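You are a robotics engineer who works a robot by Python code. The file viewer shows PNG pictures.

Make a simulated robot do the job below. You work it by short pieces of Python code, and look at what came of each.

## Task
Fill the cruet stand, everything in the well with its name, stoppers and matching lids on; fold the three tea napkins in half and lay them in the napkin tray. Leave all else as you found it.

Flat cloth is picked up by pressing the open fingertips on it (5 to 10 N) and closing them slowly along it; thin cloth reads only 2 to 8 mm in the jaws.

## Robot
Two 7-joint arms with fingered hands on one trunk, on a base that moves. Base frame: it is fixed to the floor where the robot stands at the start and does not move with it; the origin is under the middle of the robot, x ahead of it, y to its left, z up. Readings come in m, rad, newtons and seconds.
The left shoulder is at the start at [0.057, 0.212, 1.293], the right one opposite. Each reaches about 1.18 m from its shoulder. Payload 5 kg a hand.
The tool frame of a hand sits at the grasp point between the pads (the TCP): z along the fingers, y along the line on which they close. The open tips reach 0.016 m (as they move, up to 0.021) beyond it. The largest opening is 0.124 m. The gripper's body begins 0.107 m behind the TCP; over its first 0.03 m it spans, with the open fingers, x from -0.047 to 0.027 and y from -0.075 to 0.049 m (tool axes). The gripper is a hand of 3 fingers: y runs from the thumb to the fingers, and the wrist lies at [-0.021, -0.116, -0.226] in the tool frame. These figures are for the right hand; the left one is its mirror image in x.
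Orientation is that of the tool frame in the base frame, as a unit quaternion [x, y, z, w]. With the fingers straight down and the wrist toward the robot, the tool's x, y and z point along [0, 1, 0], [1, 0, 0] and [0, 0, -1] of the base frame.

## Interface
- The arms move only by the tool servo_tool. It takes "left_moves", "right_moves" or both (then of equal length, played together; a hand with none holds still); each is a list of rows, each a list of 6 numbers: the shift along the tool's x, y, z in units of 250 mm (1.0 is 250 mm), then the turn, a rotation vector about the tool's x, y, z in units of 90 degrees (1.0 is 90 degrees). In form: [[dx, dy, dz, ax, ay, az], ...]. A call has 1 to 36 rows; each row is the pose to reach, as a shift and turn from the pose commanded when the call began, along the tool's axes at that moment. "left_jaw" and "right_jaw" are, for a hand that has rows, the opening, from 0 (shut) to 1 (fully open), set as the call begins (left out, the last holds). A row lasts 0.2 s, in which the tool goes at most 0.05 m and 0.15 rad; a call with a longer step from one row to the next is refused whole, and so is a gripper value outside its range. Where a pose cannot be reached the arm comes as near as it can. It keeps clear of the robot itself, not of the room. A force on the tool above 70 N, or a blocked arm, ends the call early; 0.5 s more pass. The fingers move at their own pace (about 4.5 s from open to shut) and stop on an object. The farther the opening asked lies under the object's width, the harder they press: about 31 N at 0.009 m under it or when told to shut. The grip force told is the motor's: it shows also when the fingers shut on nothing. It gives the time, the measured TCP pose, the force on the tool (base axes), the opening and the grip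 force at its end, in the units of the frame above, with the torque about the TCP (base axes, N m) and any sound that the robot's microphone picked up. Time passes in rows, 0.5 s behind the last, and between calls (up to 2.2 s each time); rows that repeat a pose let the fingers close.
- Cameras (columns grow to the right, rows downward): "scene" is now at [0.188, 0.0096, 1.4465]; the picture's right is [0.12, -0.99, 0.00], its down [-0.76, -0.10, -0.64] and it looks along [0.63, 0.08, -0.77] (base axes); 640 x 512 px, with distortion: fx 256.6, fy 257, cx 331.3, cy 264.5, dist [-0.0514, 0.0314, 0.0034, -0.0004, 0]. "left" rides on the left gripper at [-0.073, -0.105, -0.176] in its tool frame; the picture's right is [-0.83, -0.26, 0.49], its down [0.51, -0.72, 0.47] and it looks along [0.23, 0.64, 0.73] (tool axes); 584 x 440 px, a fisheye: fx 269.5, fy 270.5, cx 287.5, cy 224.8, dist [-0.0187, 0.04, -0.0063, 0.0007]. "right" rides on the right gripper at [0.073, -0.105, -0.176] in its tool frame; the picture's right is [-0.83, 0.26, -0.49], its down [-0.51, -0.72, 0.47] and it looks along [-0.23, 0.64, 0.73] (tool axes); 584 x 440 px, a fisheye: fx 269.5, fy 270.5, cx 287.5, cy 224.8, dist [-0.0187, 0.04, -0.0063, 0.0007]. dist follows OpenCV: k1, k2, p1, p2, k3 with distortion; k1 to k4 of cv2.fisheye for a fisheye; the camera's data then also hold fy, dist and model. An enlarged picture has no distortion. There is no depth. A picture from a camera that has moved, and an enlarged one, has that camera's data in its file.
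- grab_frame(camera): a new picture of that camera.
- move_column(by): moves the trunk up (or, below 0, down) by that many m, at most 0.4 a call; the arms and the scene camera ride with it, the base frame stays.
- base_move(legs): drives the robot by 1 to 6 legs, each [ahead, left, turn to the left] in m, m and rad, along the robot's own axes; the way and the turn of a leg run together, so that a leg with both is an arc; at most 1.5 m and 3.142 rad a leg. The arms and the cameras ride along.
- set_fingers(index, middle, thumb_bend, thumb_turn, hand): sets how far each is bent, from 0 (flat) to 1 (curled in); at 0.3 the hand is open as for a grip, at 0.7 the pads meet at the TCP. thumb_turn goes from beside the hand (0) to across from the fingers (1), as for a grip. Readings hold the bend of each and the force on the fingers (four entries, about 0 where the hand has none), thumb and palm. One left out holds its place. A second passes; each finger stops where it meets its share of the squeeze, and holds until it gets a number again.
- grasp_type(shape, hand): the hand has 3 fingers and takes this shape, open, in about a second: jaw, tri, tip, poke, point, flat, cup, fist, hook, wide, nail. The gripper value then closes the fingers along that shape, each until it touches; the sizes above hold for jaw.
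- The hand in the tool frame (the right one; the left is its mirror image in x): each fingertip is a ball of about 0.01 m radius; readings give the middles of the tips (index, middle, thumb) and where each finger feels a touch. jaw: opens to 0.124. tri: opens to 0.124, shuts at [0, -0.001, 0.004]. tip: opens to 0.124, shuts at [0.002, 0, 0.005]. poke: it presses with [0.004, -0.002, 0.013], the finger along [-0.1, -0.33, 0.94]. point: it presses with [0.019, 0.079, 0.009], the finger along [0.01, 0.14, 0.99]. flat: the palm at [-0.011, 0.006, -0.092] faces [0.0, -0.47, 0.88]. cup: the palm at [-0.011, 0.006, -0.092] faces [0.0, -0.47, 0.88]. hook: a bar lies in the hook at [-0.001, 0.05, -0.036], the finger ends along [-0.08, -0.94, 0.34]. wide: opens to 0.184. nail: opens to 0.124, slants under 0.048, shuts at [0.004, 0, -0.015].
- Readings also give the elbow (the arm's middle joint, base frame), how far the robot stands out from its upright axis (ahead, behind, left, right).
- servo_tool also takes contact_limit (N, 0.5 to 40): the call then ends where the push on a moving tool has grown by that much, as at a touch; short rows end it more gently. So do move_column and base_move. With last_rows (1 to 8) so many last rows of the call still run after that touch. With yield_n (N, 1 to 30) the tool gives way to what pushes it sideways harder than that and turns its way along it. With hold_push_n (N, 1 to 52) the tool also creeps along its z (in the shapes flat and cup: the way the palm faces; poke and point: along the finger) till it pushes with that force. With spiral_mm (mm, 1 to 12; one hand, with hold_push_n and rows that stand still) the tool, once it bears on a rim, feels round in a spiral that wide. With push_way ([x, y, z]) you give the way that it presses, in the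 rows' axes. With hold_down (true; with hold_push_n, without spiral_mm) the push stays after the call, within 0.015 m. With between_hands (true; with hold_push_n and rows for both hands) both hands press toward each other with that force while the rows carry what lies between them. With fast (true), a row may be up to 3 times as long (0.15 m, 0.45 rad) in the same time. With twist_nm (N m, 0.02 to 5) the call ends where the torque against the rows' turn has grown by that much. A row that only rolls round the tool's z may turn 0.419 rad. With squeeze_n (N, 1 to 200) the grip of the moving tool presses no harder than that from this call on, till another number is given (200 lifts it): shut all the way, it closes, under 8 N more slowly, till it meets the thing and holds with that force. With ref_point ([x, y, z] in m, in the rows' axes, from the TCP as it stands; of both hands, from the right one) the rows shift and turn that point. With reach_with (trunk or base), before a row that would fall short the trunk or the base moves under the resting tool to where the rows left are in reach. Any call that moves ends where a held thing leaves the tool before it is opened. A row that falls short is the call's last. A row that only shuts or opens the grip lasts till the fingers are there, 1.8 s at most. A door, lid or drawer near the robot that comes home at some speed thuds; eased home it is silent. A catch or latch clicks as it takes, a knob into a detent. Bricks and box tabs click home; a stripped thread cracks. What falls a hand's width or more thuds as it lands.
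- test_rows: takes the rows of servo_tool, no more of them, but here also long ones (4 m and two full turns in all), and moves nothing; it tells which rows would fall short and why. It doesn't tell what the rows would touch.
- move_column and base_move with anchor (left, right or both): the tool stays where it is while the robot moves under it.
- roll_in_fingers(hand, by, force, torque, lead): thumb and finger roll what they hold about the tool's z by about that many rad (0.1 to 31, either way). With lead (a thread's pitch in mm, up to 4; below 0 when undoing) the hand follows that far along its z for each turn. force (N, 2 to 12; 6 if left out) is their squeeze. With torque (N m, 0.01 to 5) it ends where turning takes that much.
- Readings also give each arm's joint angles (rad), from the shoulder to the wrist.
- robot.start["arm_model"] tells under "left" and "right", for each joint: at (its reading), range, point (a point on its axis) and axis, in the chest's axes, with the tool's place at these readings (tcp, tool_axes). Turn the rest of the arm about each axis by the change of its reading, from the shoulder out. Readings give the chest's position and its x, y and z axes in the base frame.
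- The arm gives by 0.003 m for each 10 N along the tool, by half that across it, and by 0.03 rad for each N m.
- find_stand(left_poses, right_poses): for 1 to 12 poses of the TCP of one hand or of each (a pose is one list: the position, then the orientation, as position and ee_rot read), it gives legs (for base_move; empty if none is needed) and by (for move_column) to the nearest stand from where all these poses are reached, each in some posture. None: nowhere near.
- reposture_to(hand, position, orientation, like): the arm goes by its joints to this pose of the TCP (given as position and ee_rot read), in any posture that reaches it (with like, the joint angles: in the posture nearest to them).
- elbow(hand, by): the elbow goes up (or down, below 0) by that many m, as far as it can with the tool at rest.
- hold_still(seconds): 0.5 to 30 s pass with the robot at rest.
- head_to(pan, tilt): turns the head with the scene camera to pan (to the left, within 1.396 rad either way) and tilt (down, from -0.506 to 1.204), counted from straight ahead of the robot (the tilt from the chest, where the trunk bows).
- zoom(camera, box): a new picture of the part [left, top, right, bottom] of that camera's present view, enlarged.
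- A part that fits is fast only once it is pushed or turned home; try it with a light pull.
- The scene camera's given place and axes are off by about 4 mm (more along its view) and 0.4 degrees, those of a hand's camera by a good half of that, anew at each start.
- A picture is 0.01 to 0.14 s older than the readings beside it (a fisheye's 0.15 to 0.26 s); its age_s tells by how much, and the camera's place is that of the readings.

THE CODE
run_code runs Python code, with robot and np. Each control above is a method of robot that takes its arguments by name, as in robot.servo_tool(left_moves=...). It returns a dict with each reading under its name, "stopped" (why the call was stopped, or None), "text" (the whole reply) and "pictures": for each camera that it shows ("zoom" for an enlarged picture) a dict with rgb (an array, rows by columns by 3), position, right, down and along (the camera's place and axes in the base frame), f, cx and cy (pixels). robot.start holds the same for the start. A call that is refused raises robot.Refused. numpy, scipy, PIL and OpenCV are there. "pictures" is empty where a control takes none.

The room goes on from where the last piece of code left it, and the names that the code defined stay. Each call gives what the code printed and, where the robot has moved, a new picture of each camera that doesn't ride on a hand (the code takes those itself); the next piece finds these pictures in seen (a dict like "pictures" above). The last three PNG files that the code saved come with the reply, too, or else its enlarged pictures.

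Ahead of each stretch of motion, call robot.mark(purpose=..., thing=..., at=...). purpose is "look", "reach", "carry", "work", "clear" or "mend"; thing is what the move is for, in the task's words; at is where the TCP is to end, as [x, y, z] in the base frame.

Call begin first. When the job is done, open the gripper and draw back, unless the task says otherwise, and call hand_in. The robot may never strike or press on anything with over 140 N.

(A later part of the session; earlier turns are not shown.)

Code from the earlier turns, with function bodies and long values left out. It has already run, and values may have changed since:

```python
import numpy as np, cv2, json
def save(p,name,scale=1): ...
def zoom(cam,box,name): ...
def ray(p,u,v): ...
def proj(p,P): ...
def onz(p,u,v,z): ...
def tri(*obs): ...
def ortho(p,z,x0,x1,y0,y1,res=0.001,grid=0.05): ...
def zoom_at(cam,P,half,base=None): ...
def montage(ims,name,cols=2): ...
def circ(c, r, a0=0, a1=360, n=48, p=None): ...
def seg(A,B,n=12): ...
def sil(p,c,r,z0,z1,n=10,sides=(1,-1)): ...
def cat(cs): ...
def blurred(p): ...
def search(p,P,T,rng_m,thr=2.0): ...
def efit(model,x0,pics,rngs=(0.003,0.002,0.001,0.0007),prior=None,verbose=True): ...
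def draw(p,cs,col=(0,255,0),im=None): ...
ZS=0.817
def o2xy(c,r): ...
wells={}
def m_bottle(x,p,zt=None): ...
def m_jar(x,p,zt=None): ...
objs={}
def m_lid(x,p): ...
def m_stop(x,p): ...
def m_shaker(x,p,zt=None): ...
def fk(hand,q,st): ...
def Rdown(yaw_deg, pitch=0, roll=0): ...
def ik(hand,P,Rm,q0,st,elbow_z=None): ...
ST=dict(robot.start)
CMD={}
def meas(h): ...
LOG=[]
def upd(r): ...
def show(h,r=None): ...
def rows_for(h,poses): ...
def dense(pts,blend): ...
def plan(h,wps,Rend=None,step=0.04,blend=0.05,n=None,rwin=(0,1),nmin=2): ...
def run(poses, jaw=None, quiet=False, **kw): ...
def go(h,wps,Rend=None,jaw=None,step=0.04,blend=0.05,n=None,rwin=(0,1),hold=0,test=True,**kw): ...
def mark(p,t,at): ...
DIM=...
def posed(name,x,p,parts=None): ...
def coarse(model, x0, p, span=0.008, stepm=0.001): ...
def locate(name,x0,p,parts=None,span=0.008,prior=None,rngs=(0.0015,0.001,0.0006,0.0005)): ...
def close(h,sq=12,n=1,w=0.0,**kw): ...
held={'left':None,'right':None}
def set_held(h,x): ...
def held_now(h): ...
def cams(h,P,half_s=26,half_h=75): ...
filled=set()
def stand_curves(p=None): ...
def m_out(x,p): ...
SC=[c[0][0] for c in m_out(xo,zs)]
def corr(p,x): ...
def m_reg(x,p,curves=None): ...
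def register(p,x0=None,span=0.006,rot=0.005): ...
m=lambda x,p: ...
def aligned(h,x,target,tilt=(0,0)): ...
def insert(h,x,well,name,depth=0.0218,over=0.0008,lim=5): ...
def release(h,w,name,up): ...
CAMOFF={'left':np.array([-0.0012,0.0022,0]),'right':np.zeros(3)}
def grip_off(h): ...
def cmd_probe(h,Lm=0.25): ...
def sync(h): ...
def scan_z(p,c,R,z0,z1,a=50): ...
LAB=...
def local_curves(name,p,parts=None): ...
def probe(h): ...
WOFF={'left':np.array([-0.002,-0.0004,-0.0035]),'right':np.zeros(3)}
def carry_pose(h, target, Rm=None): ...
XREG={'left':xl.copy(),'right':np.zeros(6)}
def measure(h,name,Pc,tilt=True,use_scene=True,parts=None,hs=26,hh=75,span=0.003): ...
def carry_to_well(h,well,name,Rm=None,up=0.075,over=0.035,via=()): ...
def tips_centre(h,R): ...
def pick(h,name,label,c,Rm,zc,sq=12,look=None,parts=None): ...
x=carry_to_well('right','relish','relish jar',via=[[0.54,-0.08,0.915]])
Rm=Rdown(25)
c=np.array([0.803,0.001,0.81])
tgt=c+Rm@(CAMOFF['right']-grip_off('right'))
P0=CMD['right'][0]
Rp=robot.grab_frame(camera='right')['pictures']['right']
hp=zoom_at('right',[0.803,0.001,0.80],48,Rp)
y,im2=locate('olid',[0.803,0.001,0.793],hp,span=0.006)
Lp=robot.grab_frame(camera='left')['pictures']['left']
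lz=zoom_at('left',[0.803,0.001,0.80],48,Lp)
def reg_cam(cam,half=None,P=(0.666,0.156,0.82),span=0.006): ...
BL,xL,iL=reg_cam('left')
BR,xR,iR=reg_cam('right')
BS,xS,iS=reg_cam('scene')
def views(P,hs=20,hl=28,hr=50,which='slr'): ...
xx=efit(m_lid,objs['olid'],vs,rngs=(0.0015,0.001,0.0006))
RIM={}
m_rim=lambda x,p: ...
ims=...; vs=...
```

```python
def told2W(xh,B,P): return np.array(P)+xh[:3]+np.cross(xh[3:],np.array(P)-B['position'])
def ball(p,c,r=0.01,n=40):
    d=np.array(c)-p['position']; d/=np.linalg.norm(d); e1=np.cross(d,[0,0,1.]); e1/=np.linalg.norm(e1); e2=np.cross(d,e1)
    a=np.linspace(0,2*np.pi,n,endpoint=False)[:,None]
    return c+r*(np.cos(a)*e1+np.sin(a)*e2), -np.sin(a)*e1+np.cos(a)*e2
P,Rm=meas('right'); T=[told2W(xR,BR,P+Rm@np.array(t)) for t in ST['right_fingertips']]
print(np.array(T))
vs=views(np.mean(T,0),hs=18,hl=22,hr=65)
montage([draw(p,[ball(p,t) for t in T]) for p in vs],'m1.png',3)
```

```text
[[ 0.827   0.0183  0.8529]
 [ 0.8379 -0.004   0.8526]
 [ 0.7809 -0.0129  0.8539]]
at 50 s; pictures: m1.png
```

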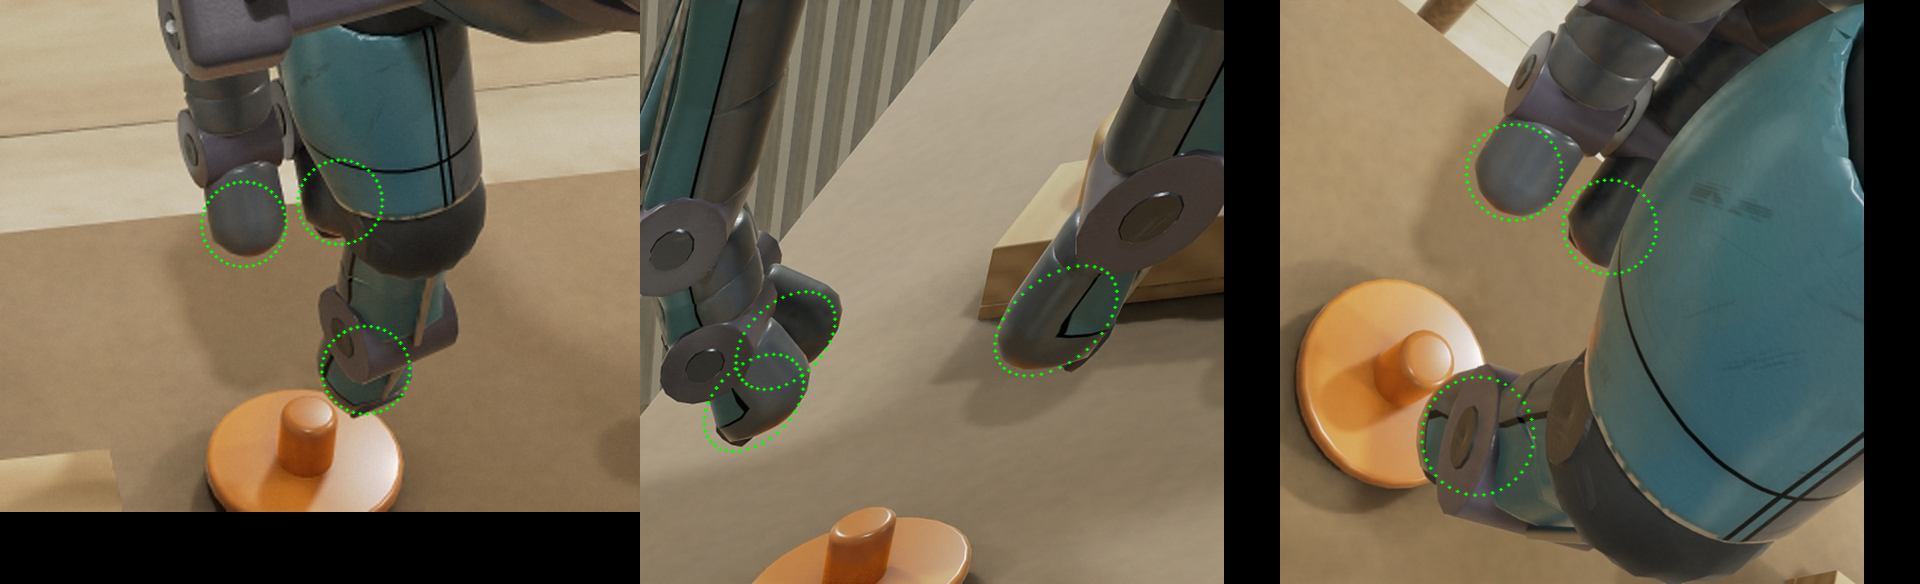

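```python
def pick_small(h,name,label,c,Rm,dz,off,sq=14,look=50,parts=None):
    sync(h); tgt=np.array([c[0],c[1],c[2]+dz])-Rm@np.array([*off,0])
    mark('reach',label,tgt)
    go(h,[tgt+[0,0,min(0.028,(CMD[h][0][2]-tgt[2])*0.6)],tgt],Rm,step=0.015,blend=0.015,rwin=(0,0.5))
    r=close(h,sq); probe(h)
    Hh=robot.grab_frame(camera=h)['pictures'][h]
    hm=zoom_at(h,[c[0],c[1],c[2]+0.005],look,Hh)
    x,im=locate(name,[*c[:3],0,0],hm,span=0.003,parts=parts,prior=[0.01,0.01,0.001,0.04,0.04])
    set_held(h,x); print('   held',held[h])
    return x,im
x,im=pick_small('right','olid','orange lid',[0.8048,0.0025,0.7915],Rdown(25),0.016,(-0.0037,0.0012),parts=['disc'])
BL=robot.grab_frame(camera='left')['pictures']['left']
montage([im,zoom_at('left',[0.805,0,0.81],24,BL),zoom_at('scene',[0.808,0,0.81],18,BS)],'m1.png',3)
```

```text
right t 52.1 P [0.8019 0.0053 0.8076] cmd-P [ 0.2487  0.0462 -0.1   ] ang err 0.27 F [0.0, 0.1, 0.4] w 0.0346 gf 0.0 elbow [0.406, -0.389, 1.0169] q [ 1.25  0.44 -1.08  1.53 -2.52  1.08 -2.62] stopped: None
   extra {"right joints allow a turn about the tool's z of": [2.967, -0.349]}
right t 54.0 P [0.8018 0.0051 0.8074] cmd-P [0.3487 0.2462 0.1   ] ang err 0.25 F [0.2, -0.1, 0.1] w 0.004 gf 9.7 elbow [0.4059, -0.389, 1.0161] q [ 1.25  0.44 -1.08  1.53 -2.52  1.08 -2.62] stopped: None
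   extra {'left_mean force': [0.13, 0.27, 0.39], 'right_mean force': [0.12, -0.01, 0.31], 'right_touch': [[0.0026, 0.0054, 0.0036], [-0.0097, 0.0074, 0.0041], [-0.0027, -0.0043, 0.0032]], "right joints allow a turn about the tool's z of": [2.967, -0.349]}
   tips [[0.0093, 0.0083, 0.0032], [-0.016, 0.011, 0.0054], [0.0002, -0.012, 0.0027]] ff [4.7, 5.0, 0.0, 0.1, 7.3, 0.0]
   fit [0.8045 0.0027 0.792  0.0137 0.0684] med res mm 0.05 n 45
   held (array([-0.0033,  0.0014,  0.0155]), array([-0.0445,  0.0584, -0.9973]))
at 54 s; pictures: scene, m1.png
```

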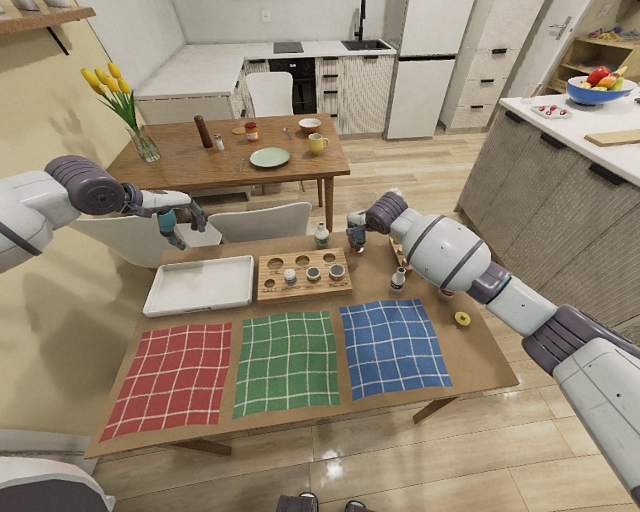

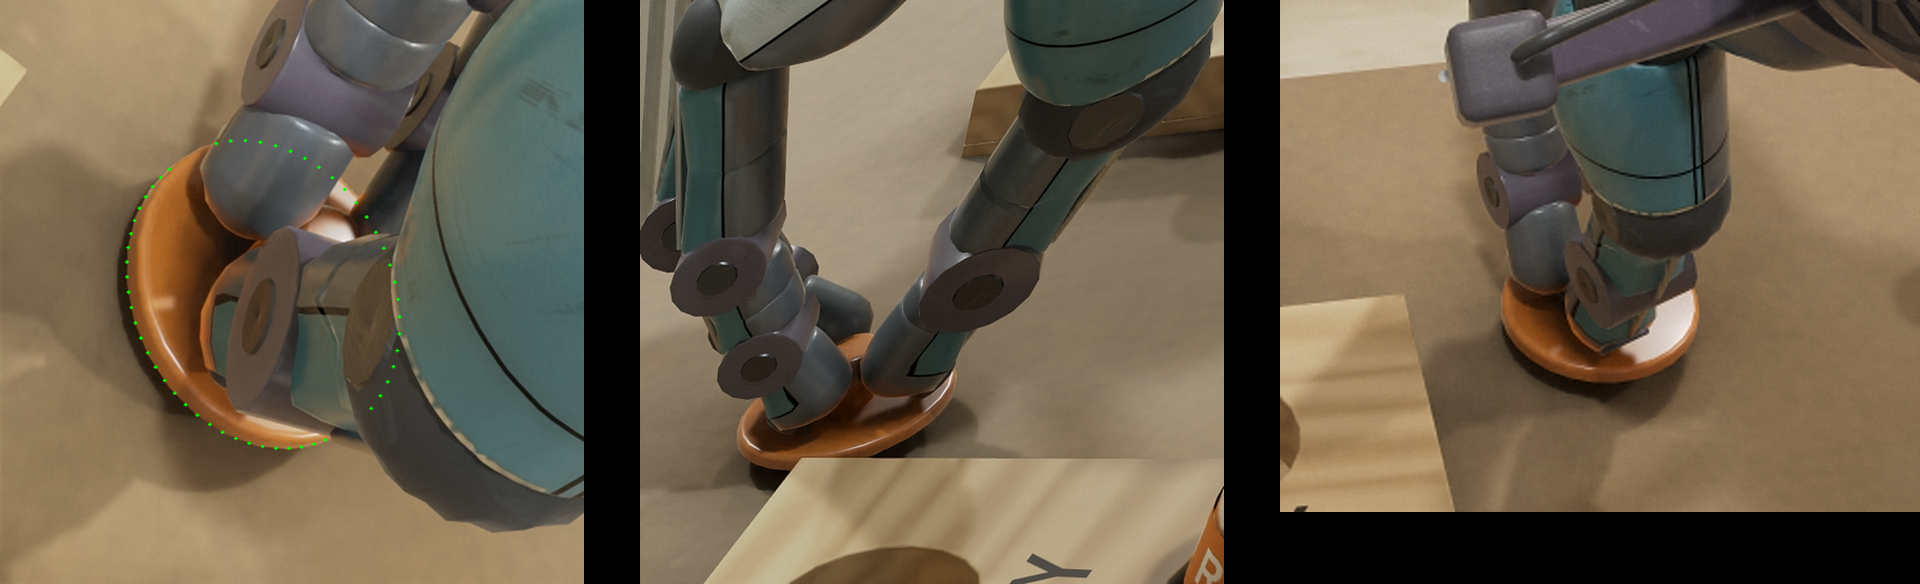

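```python
set_held('right',[0.8045,0.0027,0.7918,0,0])
def measure3(h,name,Pc,parts=None,hs=16,hl=20,hr=50,span=0.002,which='slr'):
    global BL,BR,BS,xL,xR,xS
    BL,xL,iL=reg_cam('left',span=0.003); BR,xR,iR=reg_cam('right'); BS,xS,iS=reg_cam('scene')
    xs=held_now(h); x0=xs.copy(); B,xh=(BR,xR) if h=='right' else (BL,xL)
    x0[:3]=told2W(xh,B,xs[:3]); WOFF[h]=xs[:3]-x0[:3]
    vs=views(Pc,hs,hl,hr,which); m=lambda x,p:posed(name,x,p,parts)
    x=efit(m,x0,vs,rngs=(0.002,0.0015,0.001,0.0006,0.0005),prior=[0.005]*3+[0.08]*2)
    print('   expected',x0)
    montage([draw(p,m(x,p)) for p in vs],'m1.png',3); montage([iL,iR,iS],'reg.png',3)
    import os; os.rename('reg.png','reg.pngx')
    return x,vs
P,Rn=carry_pose('right',RIM['relish'][:3]+[0,0,0.019]+WOFF['right'],Rdown(25)); P0=CMD['right'][0]
mark('carry','orange lid',P-[0,0,0.015])
go('right',[P0+[0,0,0.085],P+[0,0,0.018],P],Rn,blend=0.04,step=0.03)
x,vs=measure3('right','olid',RIM['relish'][:3]+[0,0,0.012],parts=['disc'])
print((x[:3]-RIM['relish'][:3])*1000,np.degrees(x[3:]),ST['right_fingertips'])
```

```text
right t 56.5 P [0.6547 0.0577 0.8797] cmd-P [-0.2227  0.124  -0.8781] ang err 0.09 F [0.5, -0.1, -0.3] w 0.0029 gf 9.8 elbow [0.387, -0.4059, 1.004] q [ 1.2   0.48 -1.1   1.96 -2.63  1.38 -2.37] stopped: None
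   extra {'right_touch': [[0.0012, 0.0047, 0.004], [-0.0093, 0.0066, 0.0054], [-0.0035, -0.0046, 0.004]], "right joints allow a turn about the tool's z of": [5.411, -0.524]}
   fit [ 0.0011 -0.004   0.0043  0.0018 -0.0011 -0.011 ] med res mm 0.01 n 294
   fit [ 0.0038 -0.0046  0.0016  0.0036 -0.0047 -0.0032] med res mm 0.01 n 287
   fit [ 0.0002  0.     -0.0003 -0.     -0.0001  0.0001] med res mm 0.01 n 290
   fit [0.6619 0.0512 0.8665 0.0063 0.0664] med res mm 0.15 n 133
   expected [0.662  0.051  0.8662 0.     0.    ]
[-0.7306 -0.5425 19.6379] [0.3613 3.8041] [[0.0093, 0.0083, 0.0032], [-0.0146, 0.0111, 0.0056], [0.0002, -0.012, 0.0027]]
at 56 s; pictures: scene, m1.png
```

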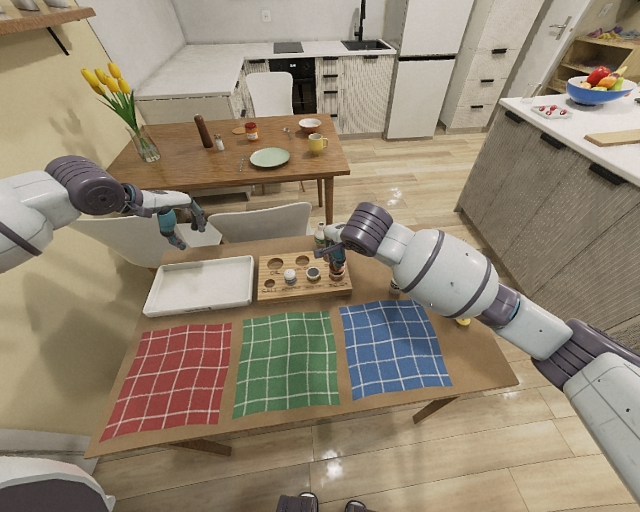

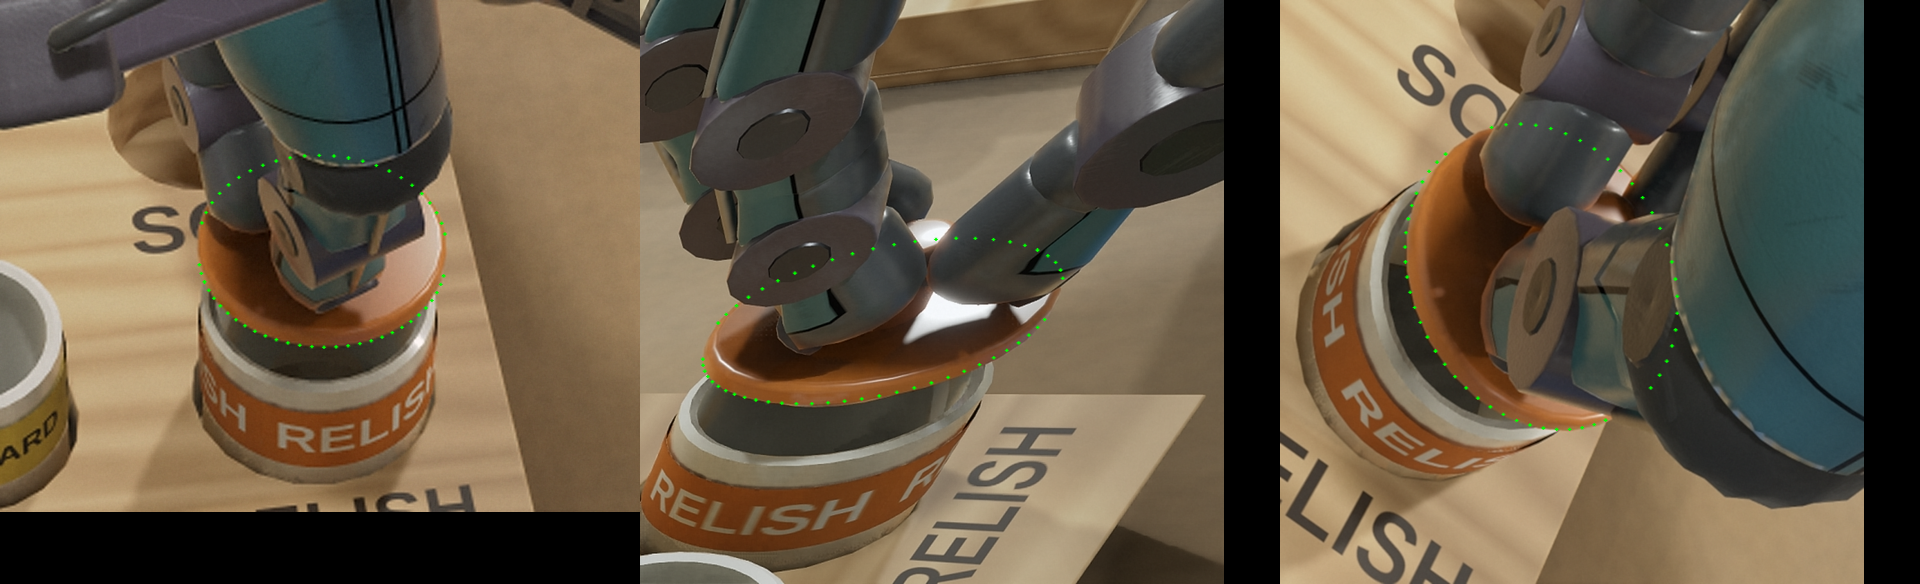

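```python
def set_on(h,x,top,label,zs_,lim=5):
    # top: point on the vessel's mouth; zs_: heights of the thing's origin above it
    P,Rm=aligned(h,x,top); mark('carry',label,P+[0,0,zs_[-1]])
    ps=plan(h,[P+[0,0,zs_[0]]],Rm,n=3)+[(P+[0,0,z],Rm) for z in zs_[1:]]
    r=run({h:ps},contact_limit=lim)
    print('   origin above mouth mm',(meas(h)[0][2]-P[2])*1000,'ff',ST[h+'_finger forces'],'tips',ST[h+'_fingertips']); probe(h)
    return P
Ptop=set_on('right',x,RIM['relish'][:3],'orange lid',[0.015,0.013,0.011,0.009,0.007,0.0055,0.004,0.003])
print(LOG[-1][-600:])
```

```text
right t 59.0 P [0.6544 0.0593 0.8638] cmd-P [-0.2206 -0.8358 -1.8449] ang err 0.12 F [0.0, -0.2, 2.6] w 0.0014 gf 13.1 elbow [0.3771, -0.409, 0.9961] q [ 1.17  0.49 -1.13  1.97 -2.73  1.34 -2.35] stopped: None
   extra {'right_touch': [[0.0022, 0.0057, 0.0052], [-0.0093, 0.0064, 0.0051], [-0.0028, -0.0041, 0.0042]], "right joints allow a turn about the tool's z of": [5.411, -0.698]}
   origin above mouth mm 4.844896086927064 ff [6.9, 7.7, 0.0, 0.0, 8.5, 0.1] tips [[0.0075, 0.0079, 0.0051], [-0.0155, 0.0114, 0.005], [0.0001, -0.0109, 0.0029]]
 [-0.0155, 0.0114, 0.005], [0.0001, -0.0109, 0.0029]]
right_touch: [[0.0022, 0.0057, 0.0052], [-0.0093, 0.0064, 0.0051], [-0.0028, -0.0041, 0.0042]]
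right_joint angles: [1.169, 0.492, -1.133, 1.974, -2.73, 1.339, -2.346]
right_elbow: [0.3771, -0.409, 0.9961]
right joints allow a turn about the tool's z of: [5.411, -0.698]
trunk travel left (down, up): [-0.482, 0.081]
robot x, y, heading: [0.0021, -0.0018, 0.001]
stands out: [0.72, 0.26, 0.76, 0.5]
chest position: [0.0379, -0.0002, 1.3013]
chest axes: [[0.9278, 0.0, -0.3732], [0.0, 1.0, 0.0], [0.3732, 0.0, 0.9278]]
head pan, tilt: [0.124, 0.88]
at 59 s; pictures: scene
```

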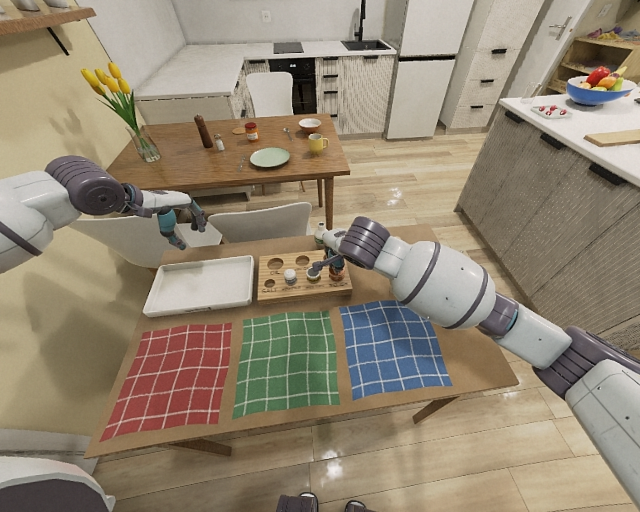

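```python
x,vs=measure3('right','olid',RIM['relish'][:3]+[0,0,0.004],parts=['disc'])
print((x[:3]-RIM['relish'][:3])*1000,np.degrees(x[3:]))
montage(vs,'m2.png',3)
```

```text
fit [ 0.0013 -0.004   0.0047  0.0014 -0.0009 -0.0109] med res mm 0.03 n 294
   fit [ 0.0046 -0.0044  0.0015  0.0032 -0.0046 -0.003 ] med res mm 0.01 n 280
   fit [ 0.0004 -0.0002 -0.0004  0.0001  0.      0.0003] med res mm 0.01 n 282
   fit [ 0.663   0.0522  0.8511 -0.0231  0.005 ] med res mm 0.09 n 126
   expected [ 0.6635  0.0526  0.8505 -0.0042 -0.0661]
[0.4157 0.4254 4.2253] [-1.3237  0.2846]
at 59 s; pictures: m1.png, m2.png
```

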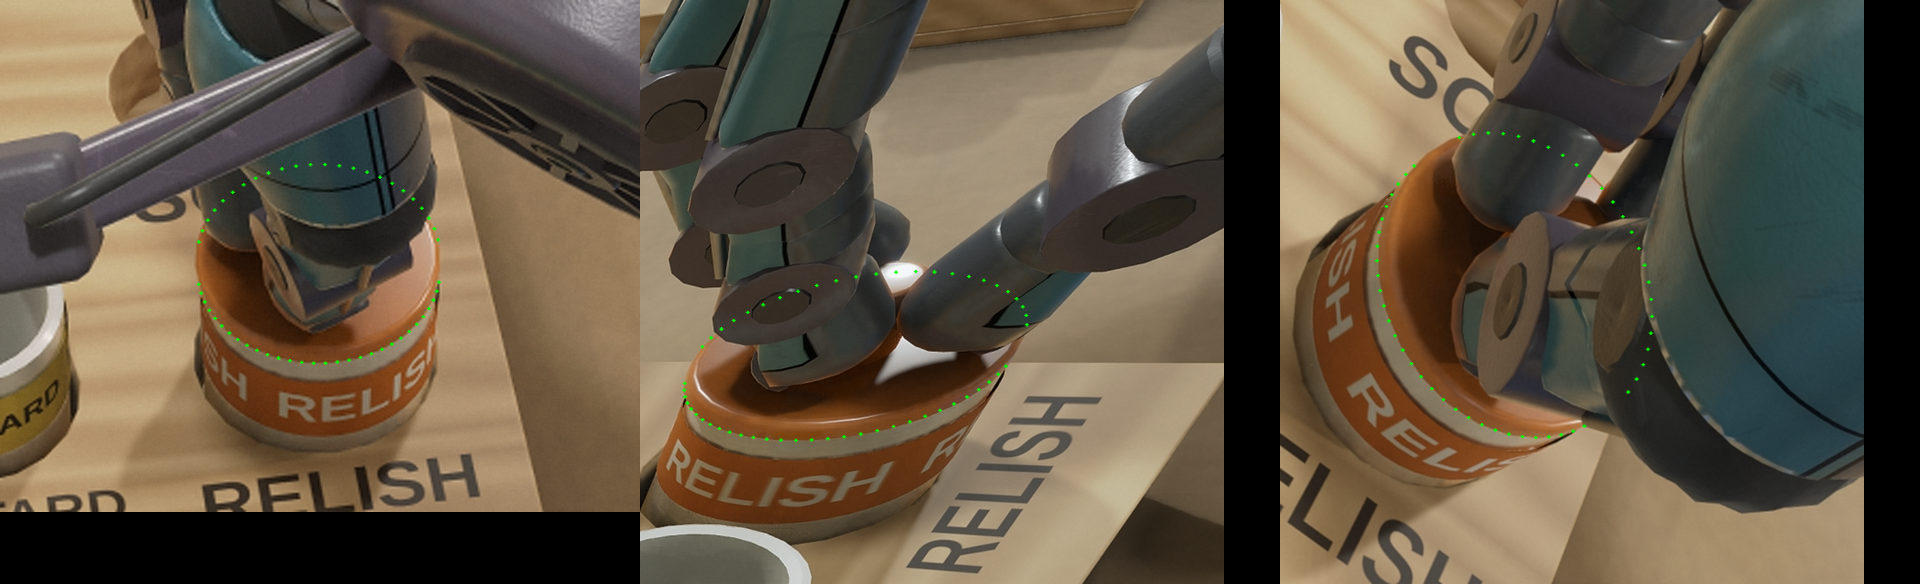

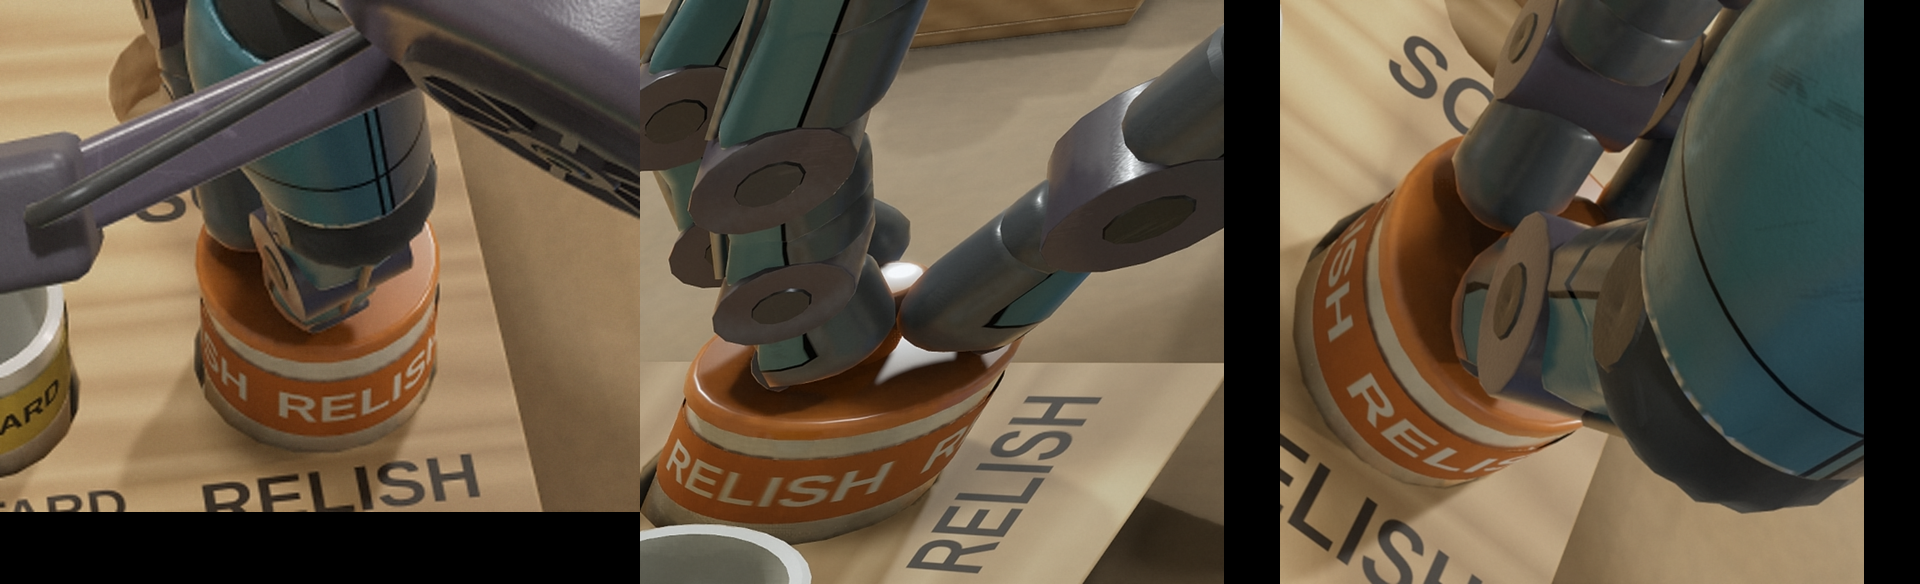

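```python
mark('work','orange lid',CMD['right'][0]-[0,0,0.002])
z0=meas('right')[0][2]
r=run({'right':[CMD['right']]*4},hold_push_n=10); print('sank mm',(z0-meas('right')[0][2])*1000, ST['right_finger forces'])
probe('right'); print(CMD['right'][0])
x,vs=measure3('right','olid',RIM['relish'][:3]+[0,0,0.004],parts=['disc'])
print((x[:3]-RIM['relish'][:3])*1000,np.degrees(x[3:]))
```

```text
right t 59.9 P [0.6546 0.0592 0.8626] cmd-P [-0.5429 -0.6284 -0.1247] ang err 0.27 F [0.3, -0.5, 9.5] w 0.0025 gf 14.5 elbow [0.3761, -0.409, 0.9948] q [ 1.17  0.49 -1.13  1.97 -2.74  1.33 -2.35] stopped: None
   extra {'left_mean force': [0.36, 0.43, 0.08], 'right_mean force': [0.07, -0.52, 6.65], 'right_touch': [[0.0021, 0.005, 0.0043], [-0.0096, 0.0068, 0.0042], [-0.0021, -0.0043, 0.0034]], "right joints allow a turn about the tool's z of": [5.934, -0.698]}
sank mm 1.1999999999999789 [8.2, 10.3, 0.0, 0.1, 13.2, 0.0]
[0.6543 0.0584 0.858 ]
   fit [ 0.0015 -0.0039  0.0046  0.0009  0.0002 -0.011 ] med res mm 0.02 n 294
   fit [ 0.0048 -0.0045  0.0017  0.0036 -0.0031 -0.0026] med res mm 0.01 n 278
   fit [ 0.0004 -0.0001 -0.0004 -0.      0.0001  0.0003] med res mm 0.01 n 284
   fit [ 0.6631  0.0524  0.8509 -0.0138  0.0088] med res mm 0.10 n 131
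   expected [ 0.6637  0.0525  0.8493 -0.0047 -0.0706]
[0.4848 0.5749 4.0366] [-0.7883  0.5061]
at 60 s; pictures: scene, m1.png
```

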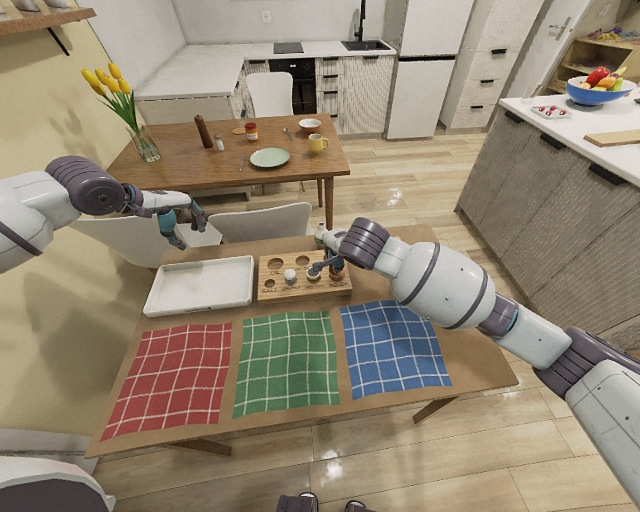

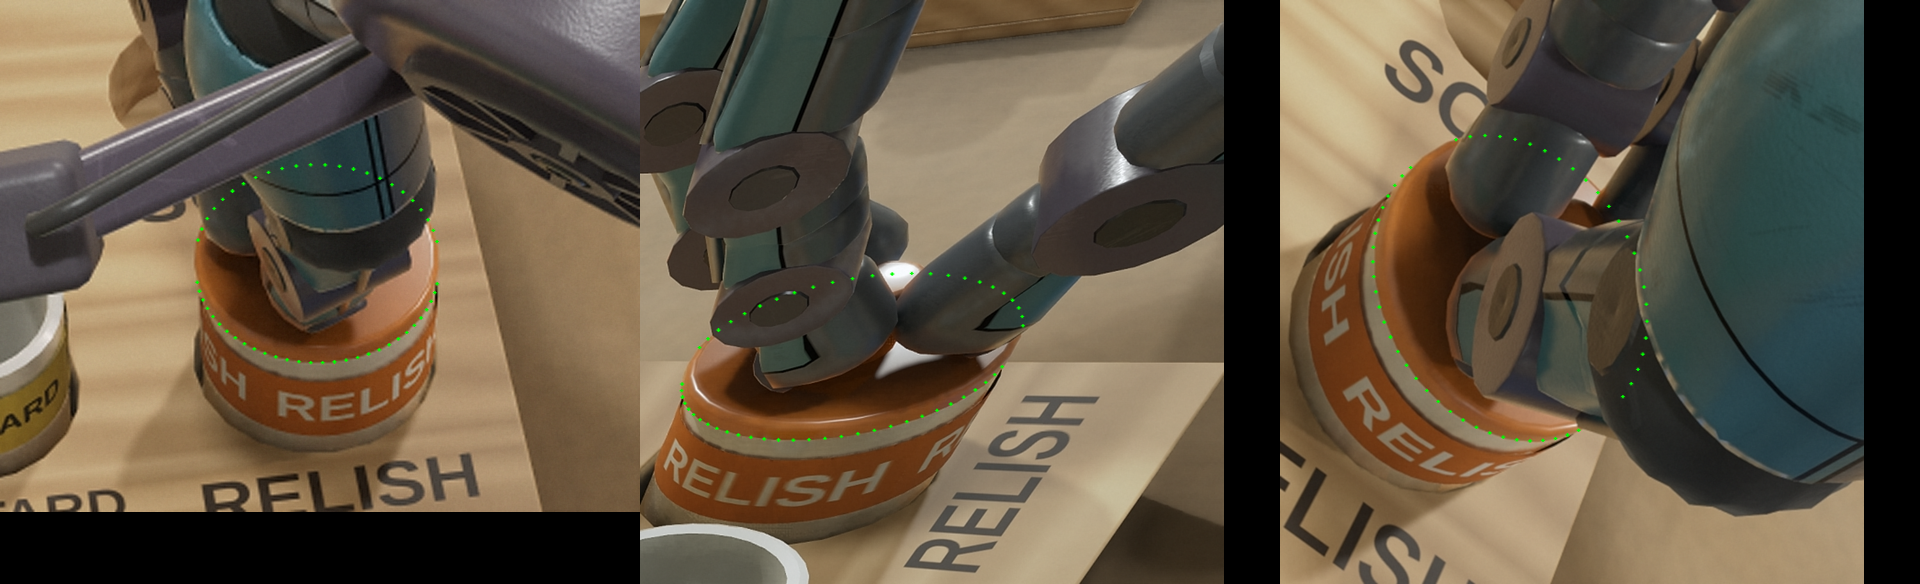

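```python
def release(h,w,name,up,ease=0.0):
    mark('clear',name,CMD[h][0]+[0,0,up])
    P=CMD[h][0].copy()
    if ease: P[2]=meas(h)[0][2]+ease
    r=run({h:[(P,CMD[h][1])]*(1 if not ease else 4)},{h:w},quiet=True); held[h]=None
    print('released',h,ST[h+'_gripper_width'],ST[h+'_wrist_force'],r.get('stopped')); probe(h)
release('right',0.03,'orange lid',0.06,ease=0.002)
Rm=Rdown(25); tgt=np.array([0.648,-0.279,0.876])+Rm@np.array([0.0035,0,0]); P0=CMD['right'][0]
mark('reach','vinegar bottle',tgt)
go('right',[P0+[0,0,0.085],tgt+[0,0,0.075],tgt+[0,0,0.05]],Rm,jaw=0.046,blend=0.04,rwin=(0.15,0.9))
Rp=robot.grab_frame(camera='right')['pictures']['right']
hp=zoom_at('right',[0.648,-0.279,0.845],70,Rp)
y,im2=locate('vinegar',[0.648,-0.279,0.783],hp,span=0.005)
print(scan_z(hp,y,0.0219,0.008,0.064))
S=robot.grab_frame(camera='scene')['pictures']['scene']
montage([im2,zoom_at('scene',[0.66,0.08,0.84],20,S)],'m1.png')
```

```text
released right 0.0302 [0.1, -0.4, 0.0] None
right t 64.2 P [ 0.6466 -0.2764  0.9255] cmd-P [-0.0792  0.5721  0.5   ] ang err 0.23 F [0.1, -0.1, 0.3] w 0.045 gf 0.0 elbow [0.2179, -0.6371, 1.1399] q [ 1.09  1.15 -0.87  2.08 -2.15  1.02 -2.72] stopped: None
   extra {"right joints allow a turn about the tool's z of": [5.76, -0.175]}
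   fit [ 0.6491 -0.2806  0.7811] med res mm 0.14 n 183
[(np.float64(0.0297), np.float32(4.4)), (np.float64(0.0374), np.float32(4.9)), (np.float64(0.0398), np.float32(1.9)), (np.float64(0.0414), np.float32(2.6)), (np.float64(0.0425), np.float32(3.1)), (np.float64(0.0436), np.float32(2.3)), (np.float64(0.0531), np.float32(4.0)), (np.float64(0.0608), np.float32(1.5))]
at 64 s; pictures: scene, m1.png
```

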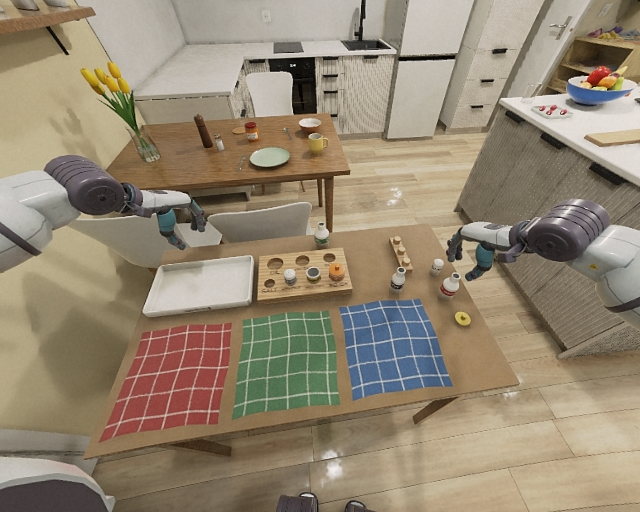

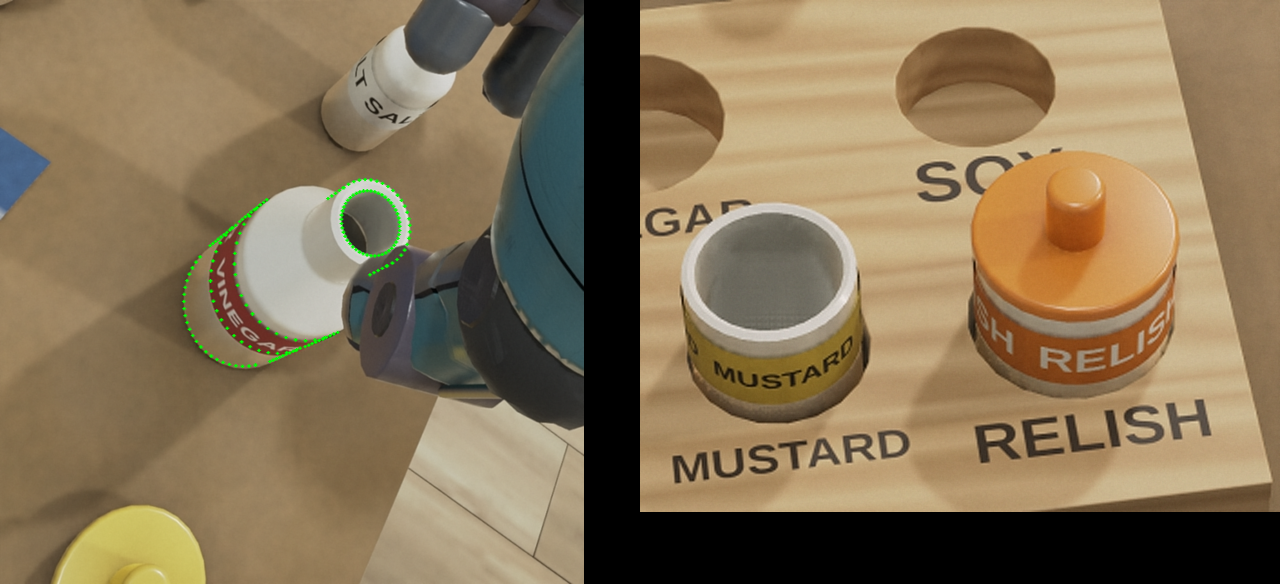

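```python
for k in ('soy','vinegar','oil'): DIM[k]['H']=0.0979; LAB[k]=(0.0297,0.0516)
y,im2=locate('vinegar',y,hp,span=0.002)
def pick_neck(h,name,label,c,Rm,off,sq=16):
    sync(h); tgt=np.array([c[0],c[1],c[2]+0.0935])-Rm@np.array([*off,0])
    mark('reach',label,tgt)
    go(h,[tgt+[0,0,min(0.028,(CMD[h][0][2]-tgt[2])*0.6)],tgt],Rm,step=0.018,blend=0.015,rwin=(0,0.5))
    r=close(h,sq); probe(h)
    Hh=robot.grab_frame(camera=h)['pictures'][h]
    hm=zoom_at(h,[c[0],c[1],c[2]+0.05],70,Hh)
    x,im=locate(name,[*c[:3],0,0],hm,span=0.003,prior=[0.01,0.01,0.001,0.04,0.04])
    set_held(h,x); o,a=held[h]; print('   held',held[h],'axis at tips',o+a*((0.005-o[2])/a[2]))
    return x,im
x,im=pick_neck('right','vinegar','vinegar bottle',y,Rdown(25),(-0.0035,0.001))
montage([im2,im],'m1.png')
```

```text
fit [ 0.6494 -0.2806  0.7807] med res mm 0.13 n 183
right t 65.6 P [ 0.6466 -0.2777  0.8748] cmd-P [ 0.4367 -0.1608 -0.5903] ang err 0.16 F [0.3, -0.2, 0.1] w 0.045 gf 0.0 elbow [0.2132, -0.632, 1.1221] q [ 1.03  1.13 -0.9   2.03 -2.22  0.95 -2.72] stopped: None
   extra {"right joints allow a turn about the tool's z of": [5.76, -0.175]}
right t 67.7 P [ 0.6466 -0.2777  0.8747] cmd-P [ 0.4367 -0.1608 -0.4903] ang err 0.16 F [0.1, 0.2, 0.3] w 0.0122 gf 13.2 elbow [0.2132, -0.632, 1.1221] q [ 1.03  1.13 -0.9   2.03 -2.22  0.95 -2.72] stopped: None
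   extra {'left_mean force': [0.39, -0.42, 0.15], 'right_mean force': [0.21, 0.02, 0.35], 'right_touch': [[0.0032, 0.0068, 0.0048], [-0.0109, 0.0099, 0.0049], [-0.0015, -0.0118, 0.0029]], "right joints allow a turn about the tool's z of": [5.76, -0.175]}
   tips [[0.0078, 0.0119, 0.0052], [-0.0162, 0.0165, 0.0051], [-0.0005, -0.0181, 0.0028]] ff [6.6, 4.5, 0.0, 0.0, 10.1, 0.0]
   fit [ 0.6484 -0.283   0.7805  0.001   0.0192] med res mm 0.13 n 175
   held (array([-0.0056, -0.0006,  0.0942]), array([-0.0091,  0.017 , -0.9998])) axis at tips [-0.0064  0.0009  0.005 ]
at 68 s; pictures: scene, m1.png
```

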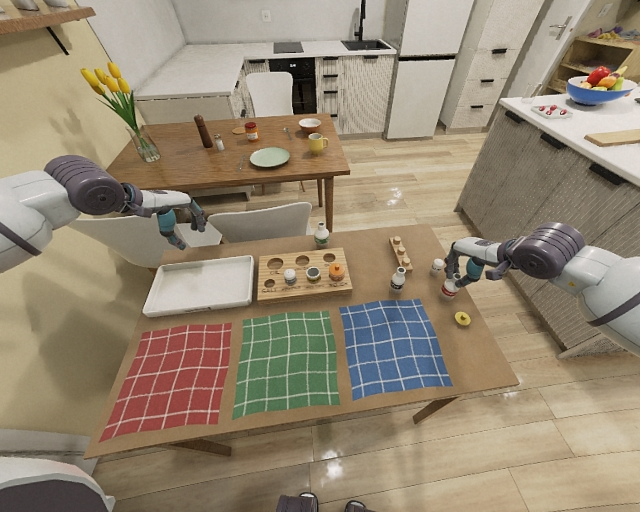

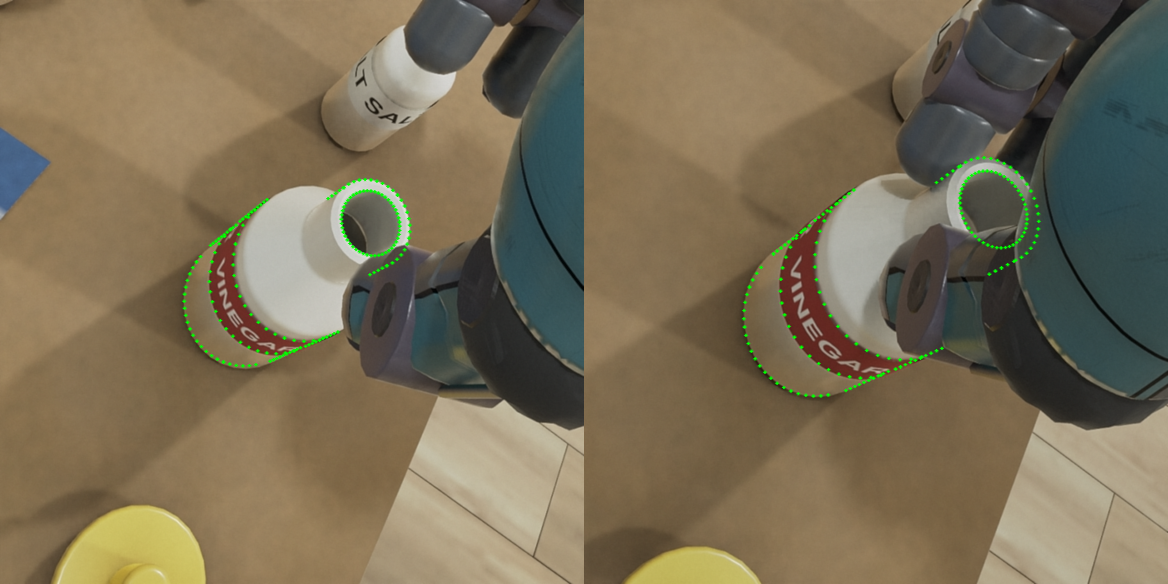

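```python
def carry3(h,well,name,Rm=None,zb=0.90,via=(),hr=75,hl=34,hs=24,which='slr',zb2=None):
    P,Rn=carry_pose(h,np.array([*wells[well][:2],ZS+0.012])+WOFF[h],Rm); P0=CMD[h][0]; d=held[h][0][2]
    mark('carry',name,P-[0,0,0.032])
    go(h,[[P0[0],P0[1],zb+d],*via,[P[0],P[1],(zb2 or zb)+d],P],Rn,blend=0.05,rwin=(0.12,0.85))
    x,vs=measure3(h,well,[*wells[well][:2],ZS+0.012+DIM[well]['H']*0.42],hs=hs,hl=hl,hr=hr,which=which)
    print('bottom minus well',(x[:3]-[*wells[well][:2],ZS])*1000,'tilt',np.degrees(x[3:]))
    return x
x=carry3('right','vinegar','vinegar bottle',zb=0.905,zb2=0.90)
```

```text
right t 71.8 P [0.7022 0.1789 0.9211] cmd-P [-1.087  -0.4715  0.0217] ang err 0.09 F [0.3, 0.1, -0.5] w 0.0104 gf 15.9 elbow [0.4558, -0.2941, 1.039] q [ 1.36  0.24 -1.18  1.74 -2.62  1.41 -2.32] stopped: None
   extra {'right_touch': [[0.0025, 0.0063, 0.0049], [-0.0109, 0.0113, 0.0045], [-0.0011, -0.0106, 0.0035]], "right joints allow a turn about the tool's z of": [5.411, -0.698]}
   fit [ 0.002  -0.0043  0.0046  0.0011  0.0011 -0.0123] med res mm 0.06 n 287
   fit [ 0.0042 -0.0063  0.0031  0.0043 -0.0027 -0.0033] med res mm 0.17 n 285
   fit [ 0.0004 -0.0001 -0.0003  0.0001  0.0001  0.    ] med res mm 0.00 n 290
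   fit [ 0.7093  0.1668  0.8322 -0.0199 -0.0194] med res mm 0.19 n 503
   expected [ 0.7105  0.1678  0.8303 -0.0008  0.0014]
bottom minus well [-0.728  -1.9827 15.1769] tilt [-1.1416 -1.1091]
at 72 s; pictures: scene, m1.png
```

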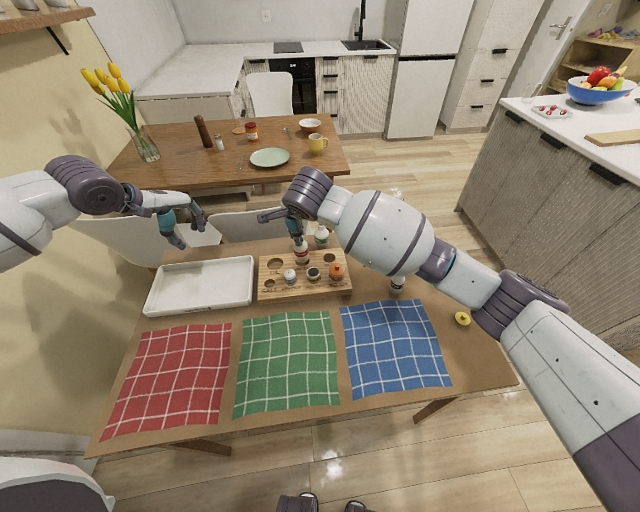

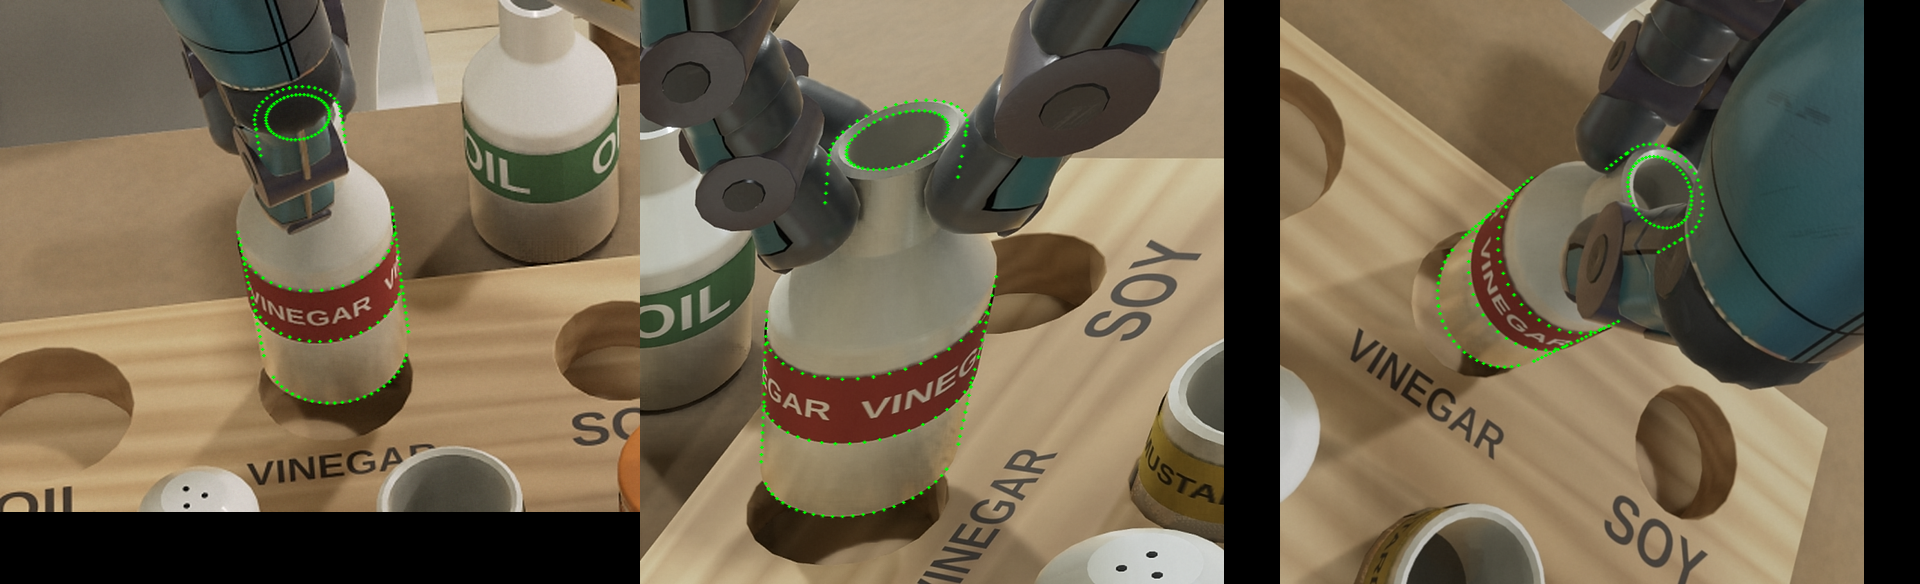

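```python
r=insert('right',x,'vinegar','vinegar bottle',depth=0.0203,over=0.0008); print(ST['right_fingertips'])
```

```text
right t 74.2 P [0.7042 0.1788 0.8866] cmd-P [-0.5344 -0.267  -1.6152] ang err 0.27 F [0.1, -0.2, 3.9] w 0.0112 gf 15.8 elbow [0.4438, -0.2959, 1.0221] q [ 1.31  0.25 -1.18  1.7  -2.64  1.35 -2.33] stopped: None
   extra {'right_touch': [[0.0023, 0.0066, 0.0056], [-0.0113, 0.0113, 0.0056], [-0.0019, -0.0106, 0.0027]], "right joints allow a turn about the tool's z of": [5.411, -0.698]}
   depth reached mm 19.484797027893187 ff [9.7, 8.4, 0.0, 0.0, 15.6, 0.1]
[[0.0076, 0.0113, 0.0046], [-0.0162, 0.0165, 0.0051], [0.0001, -0.0181, 0.0029]]
at 74 s; pictures: scene
```

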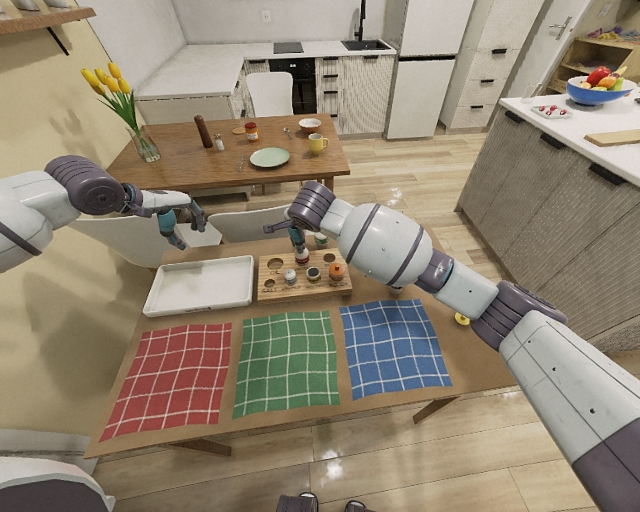

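```python
release('right',0.04,'vinegar bottle',0.06); filled.add('vinegar')
Rm=Rdown(25); tgt=np.array([0.570,-0.317,0.8075])-Rm@np.array([-0.0037,0.0012,0]); P0=CMD['right'][0]
mark('reach','yellow lid',tgt)
go('right',[P0+[0,0,0.075],tgt+[0,0,0.125],tgt+[0,0,0.047]],Rm,jaw=0.034,blend=0.05,rwin=(0.15,0.9))
Rp=robot.grab_frame(camera='right')['pictures']['right']
hp=zoom_at('right',[0.570,-0.317,0.80],48,Rp)
y,im2=locate('ylid',[0.570,-0.317,0.7915],hp,span=0.005)
BL,xL,iL=reg_cam('left',span=0.003); BS,xS,iS=reg_cam('scene')
vs=views([*wells['mustard'][:2],0.84],which='sl')
RIM['mustard']=efit(m_rim,RIM['mustard'],vs,rngs=(0.0015,0.001,0.0006,0.0005))
montage([im2,iS,iL],'m1.png',3)
```

```text
released right 0.0407 [0.3, 0.0, -0.1] None
right t 80.1 P [ 0.5678 -0.3141  0.8548] cmd-P [-0.4513 -0.0538 -0.3   ] ang err 0.13 F [0.1, -0.1, 0.2] w 0.0324 gf 0.0 elbow [0.149, -0.6689, 1.1801] q [ 0.92  1.33 -0.94  2.16 -2.28  0.78 -2.62] stopped: None
   extra {"right joints allow a turn about the tool's z of": [5.76, -0.175]}
   fit [ 0.5693 -0.3173  0.7926] med res mm 0.03 n 80
   fit [ 0.0018 -0.0039  0.0043  0.0014  0.0001 -0.0116] med res mm 0.02 n 269
   fit [ 0.0003 -0.0002 -0.0003  0.0001  0.0001  0.    ] med res mm 0.01 n 267
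   fit [0.6449 0.121  0.8471 0.0203 0.0172] med res mm 0.06 n 156
at 80 s; pictures: scene, m1.png
```

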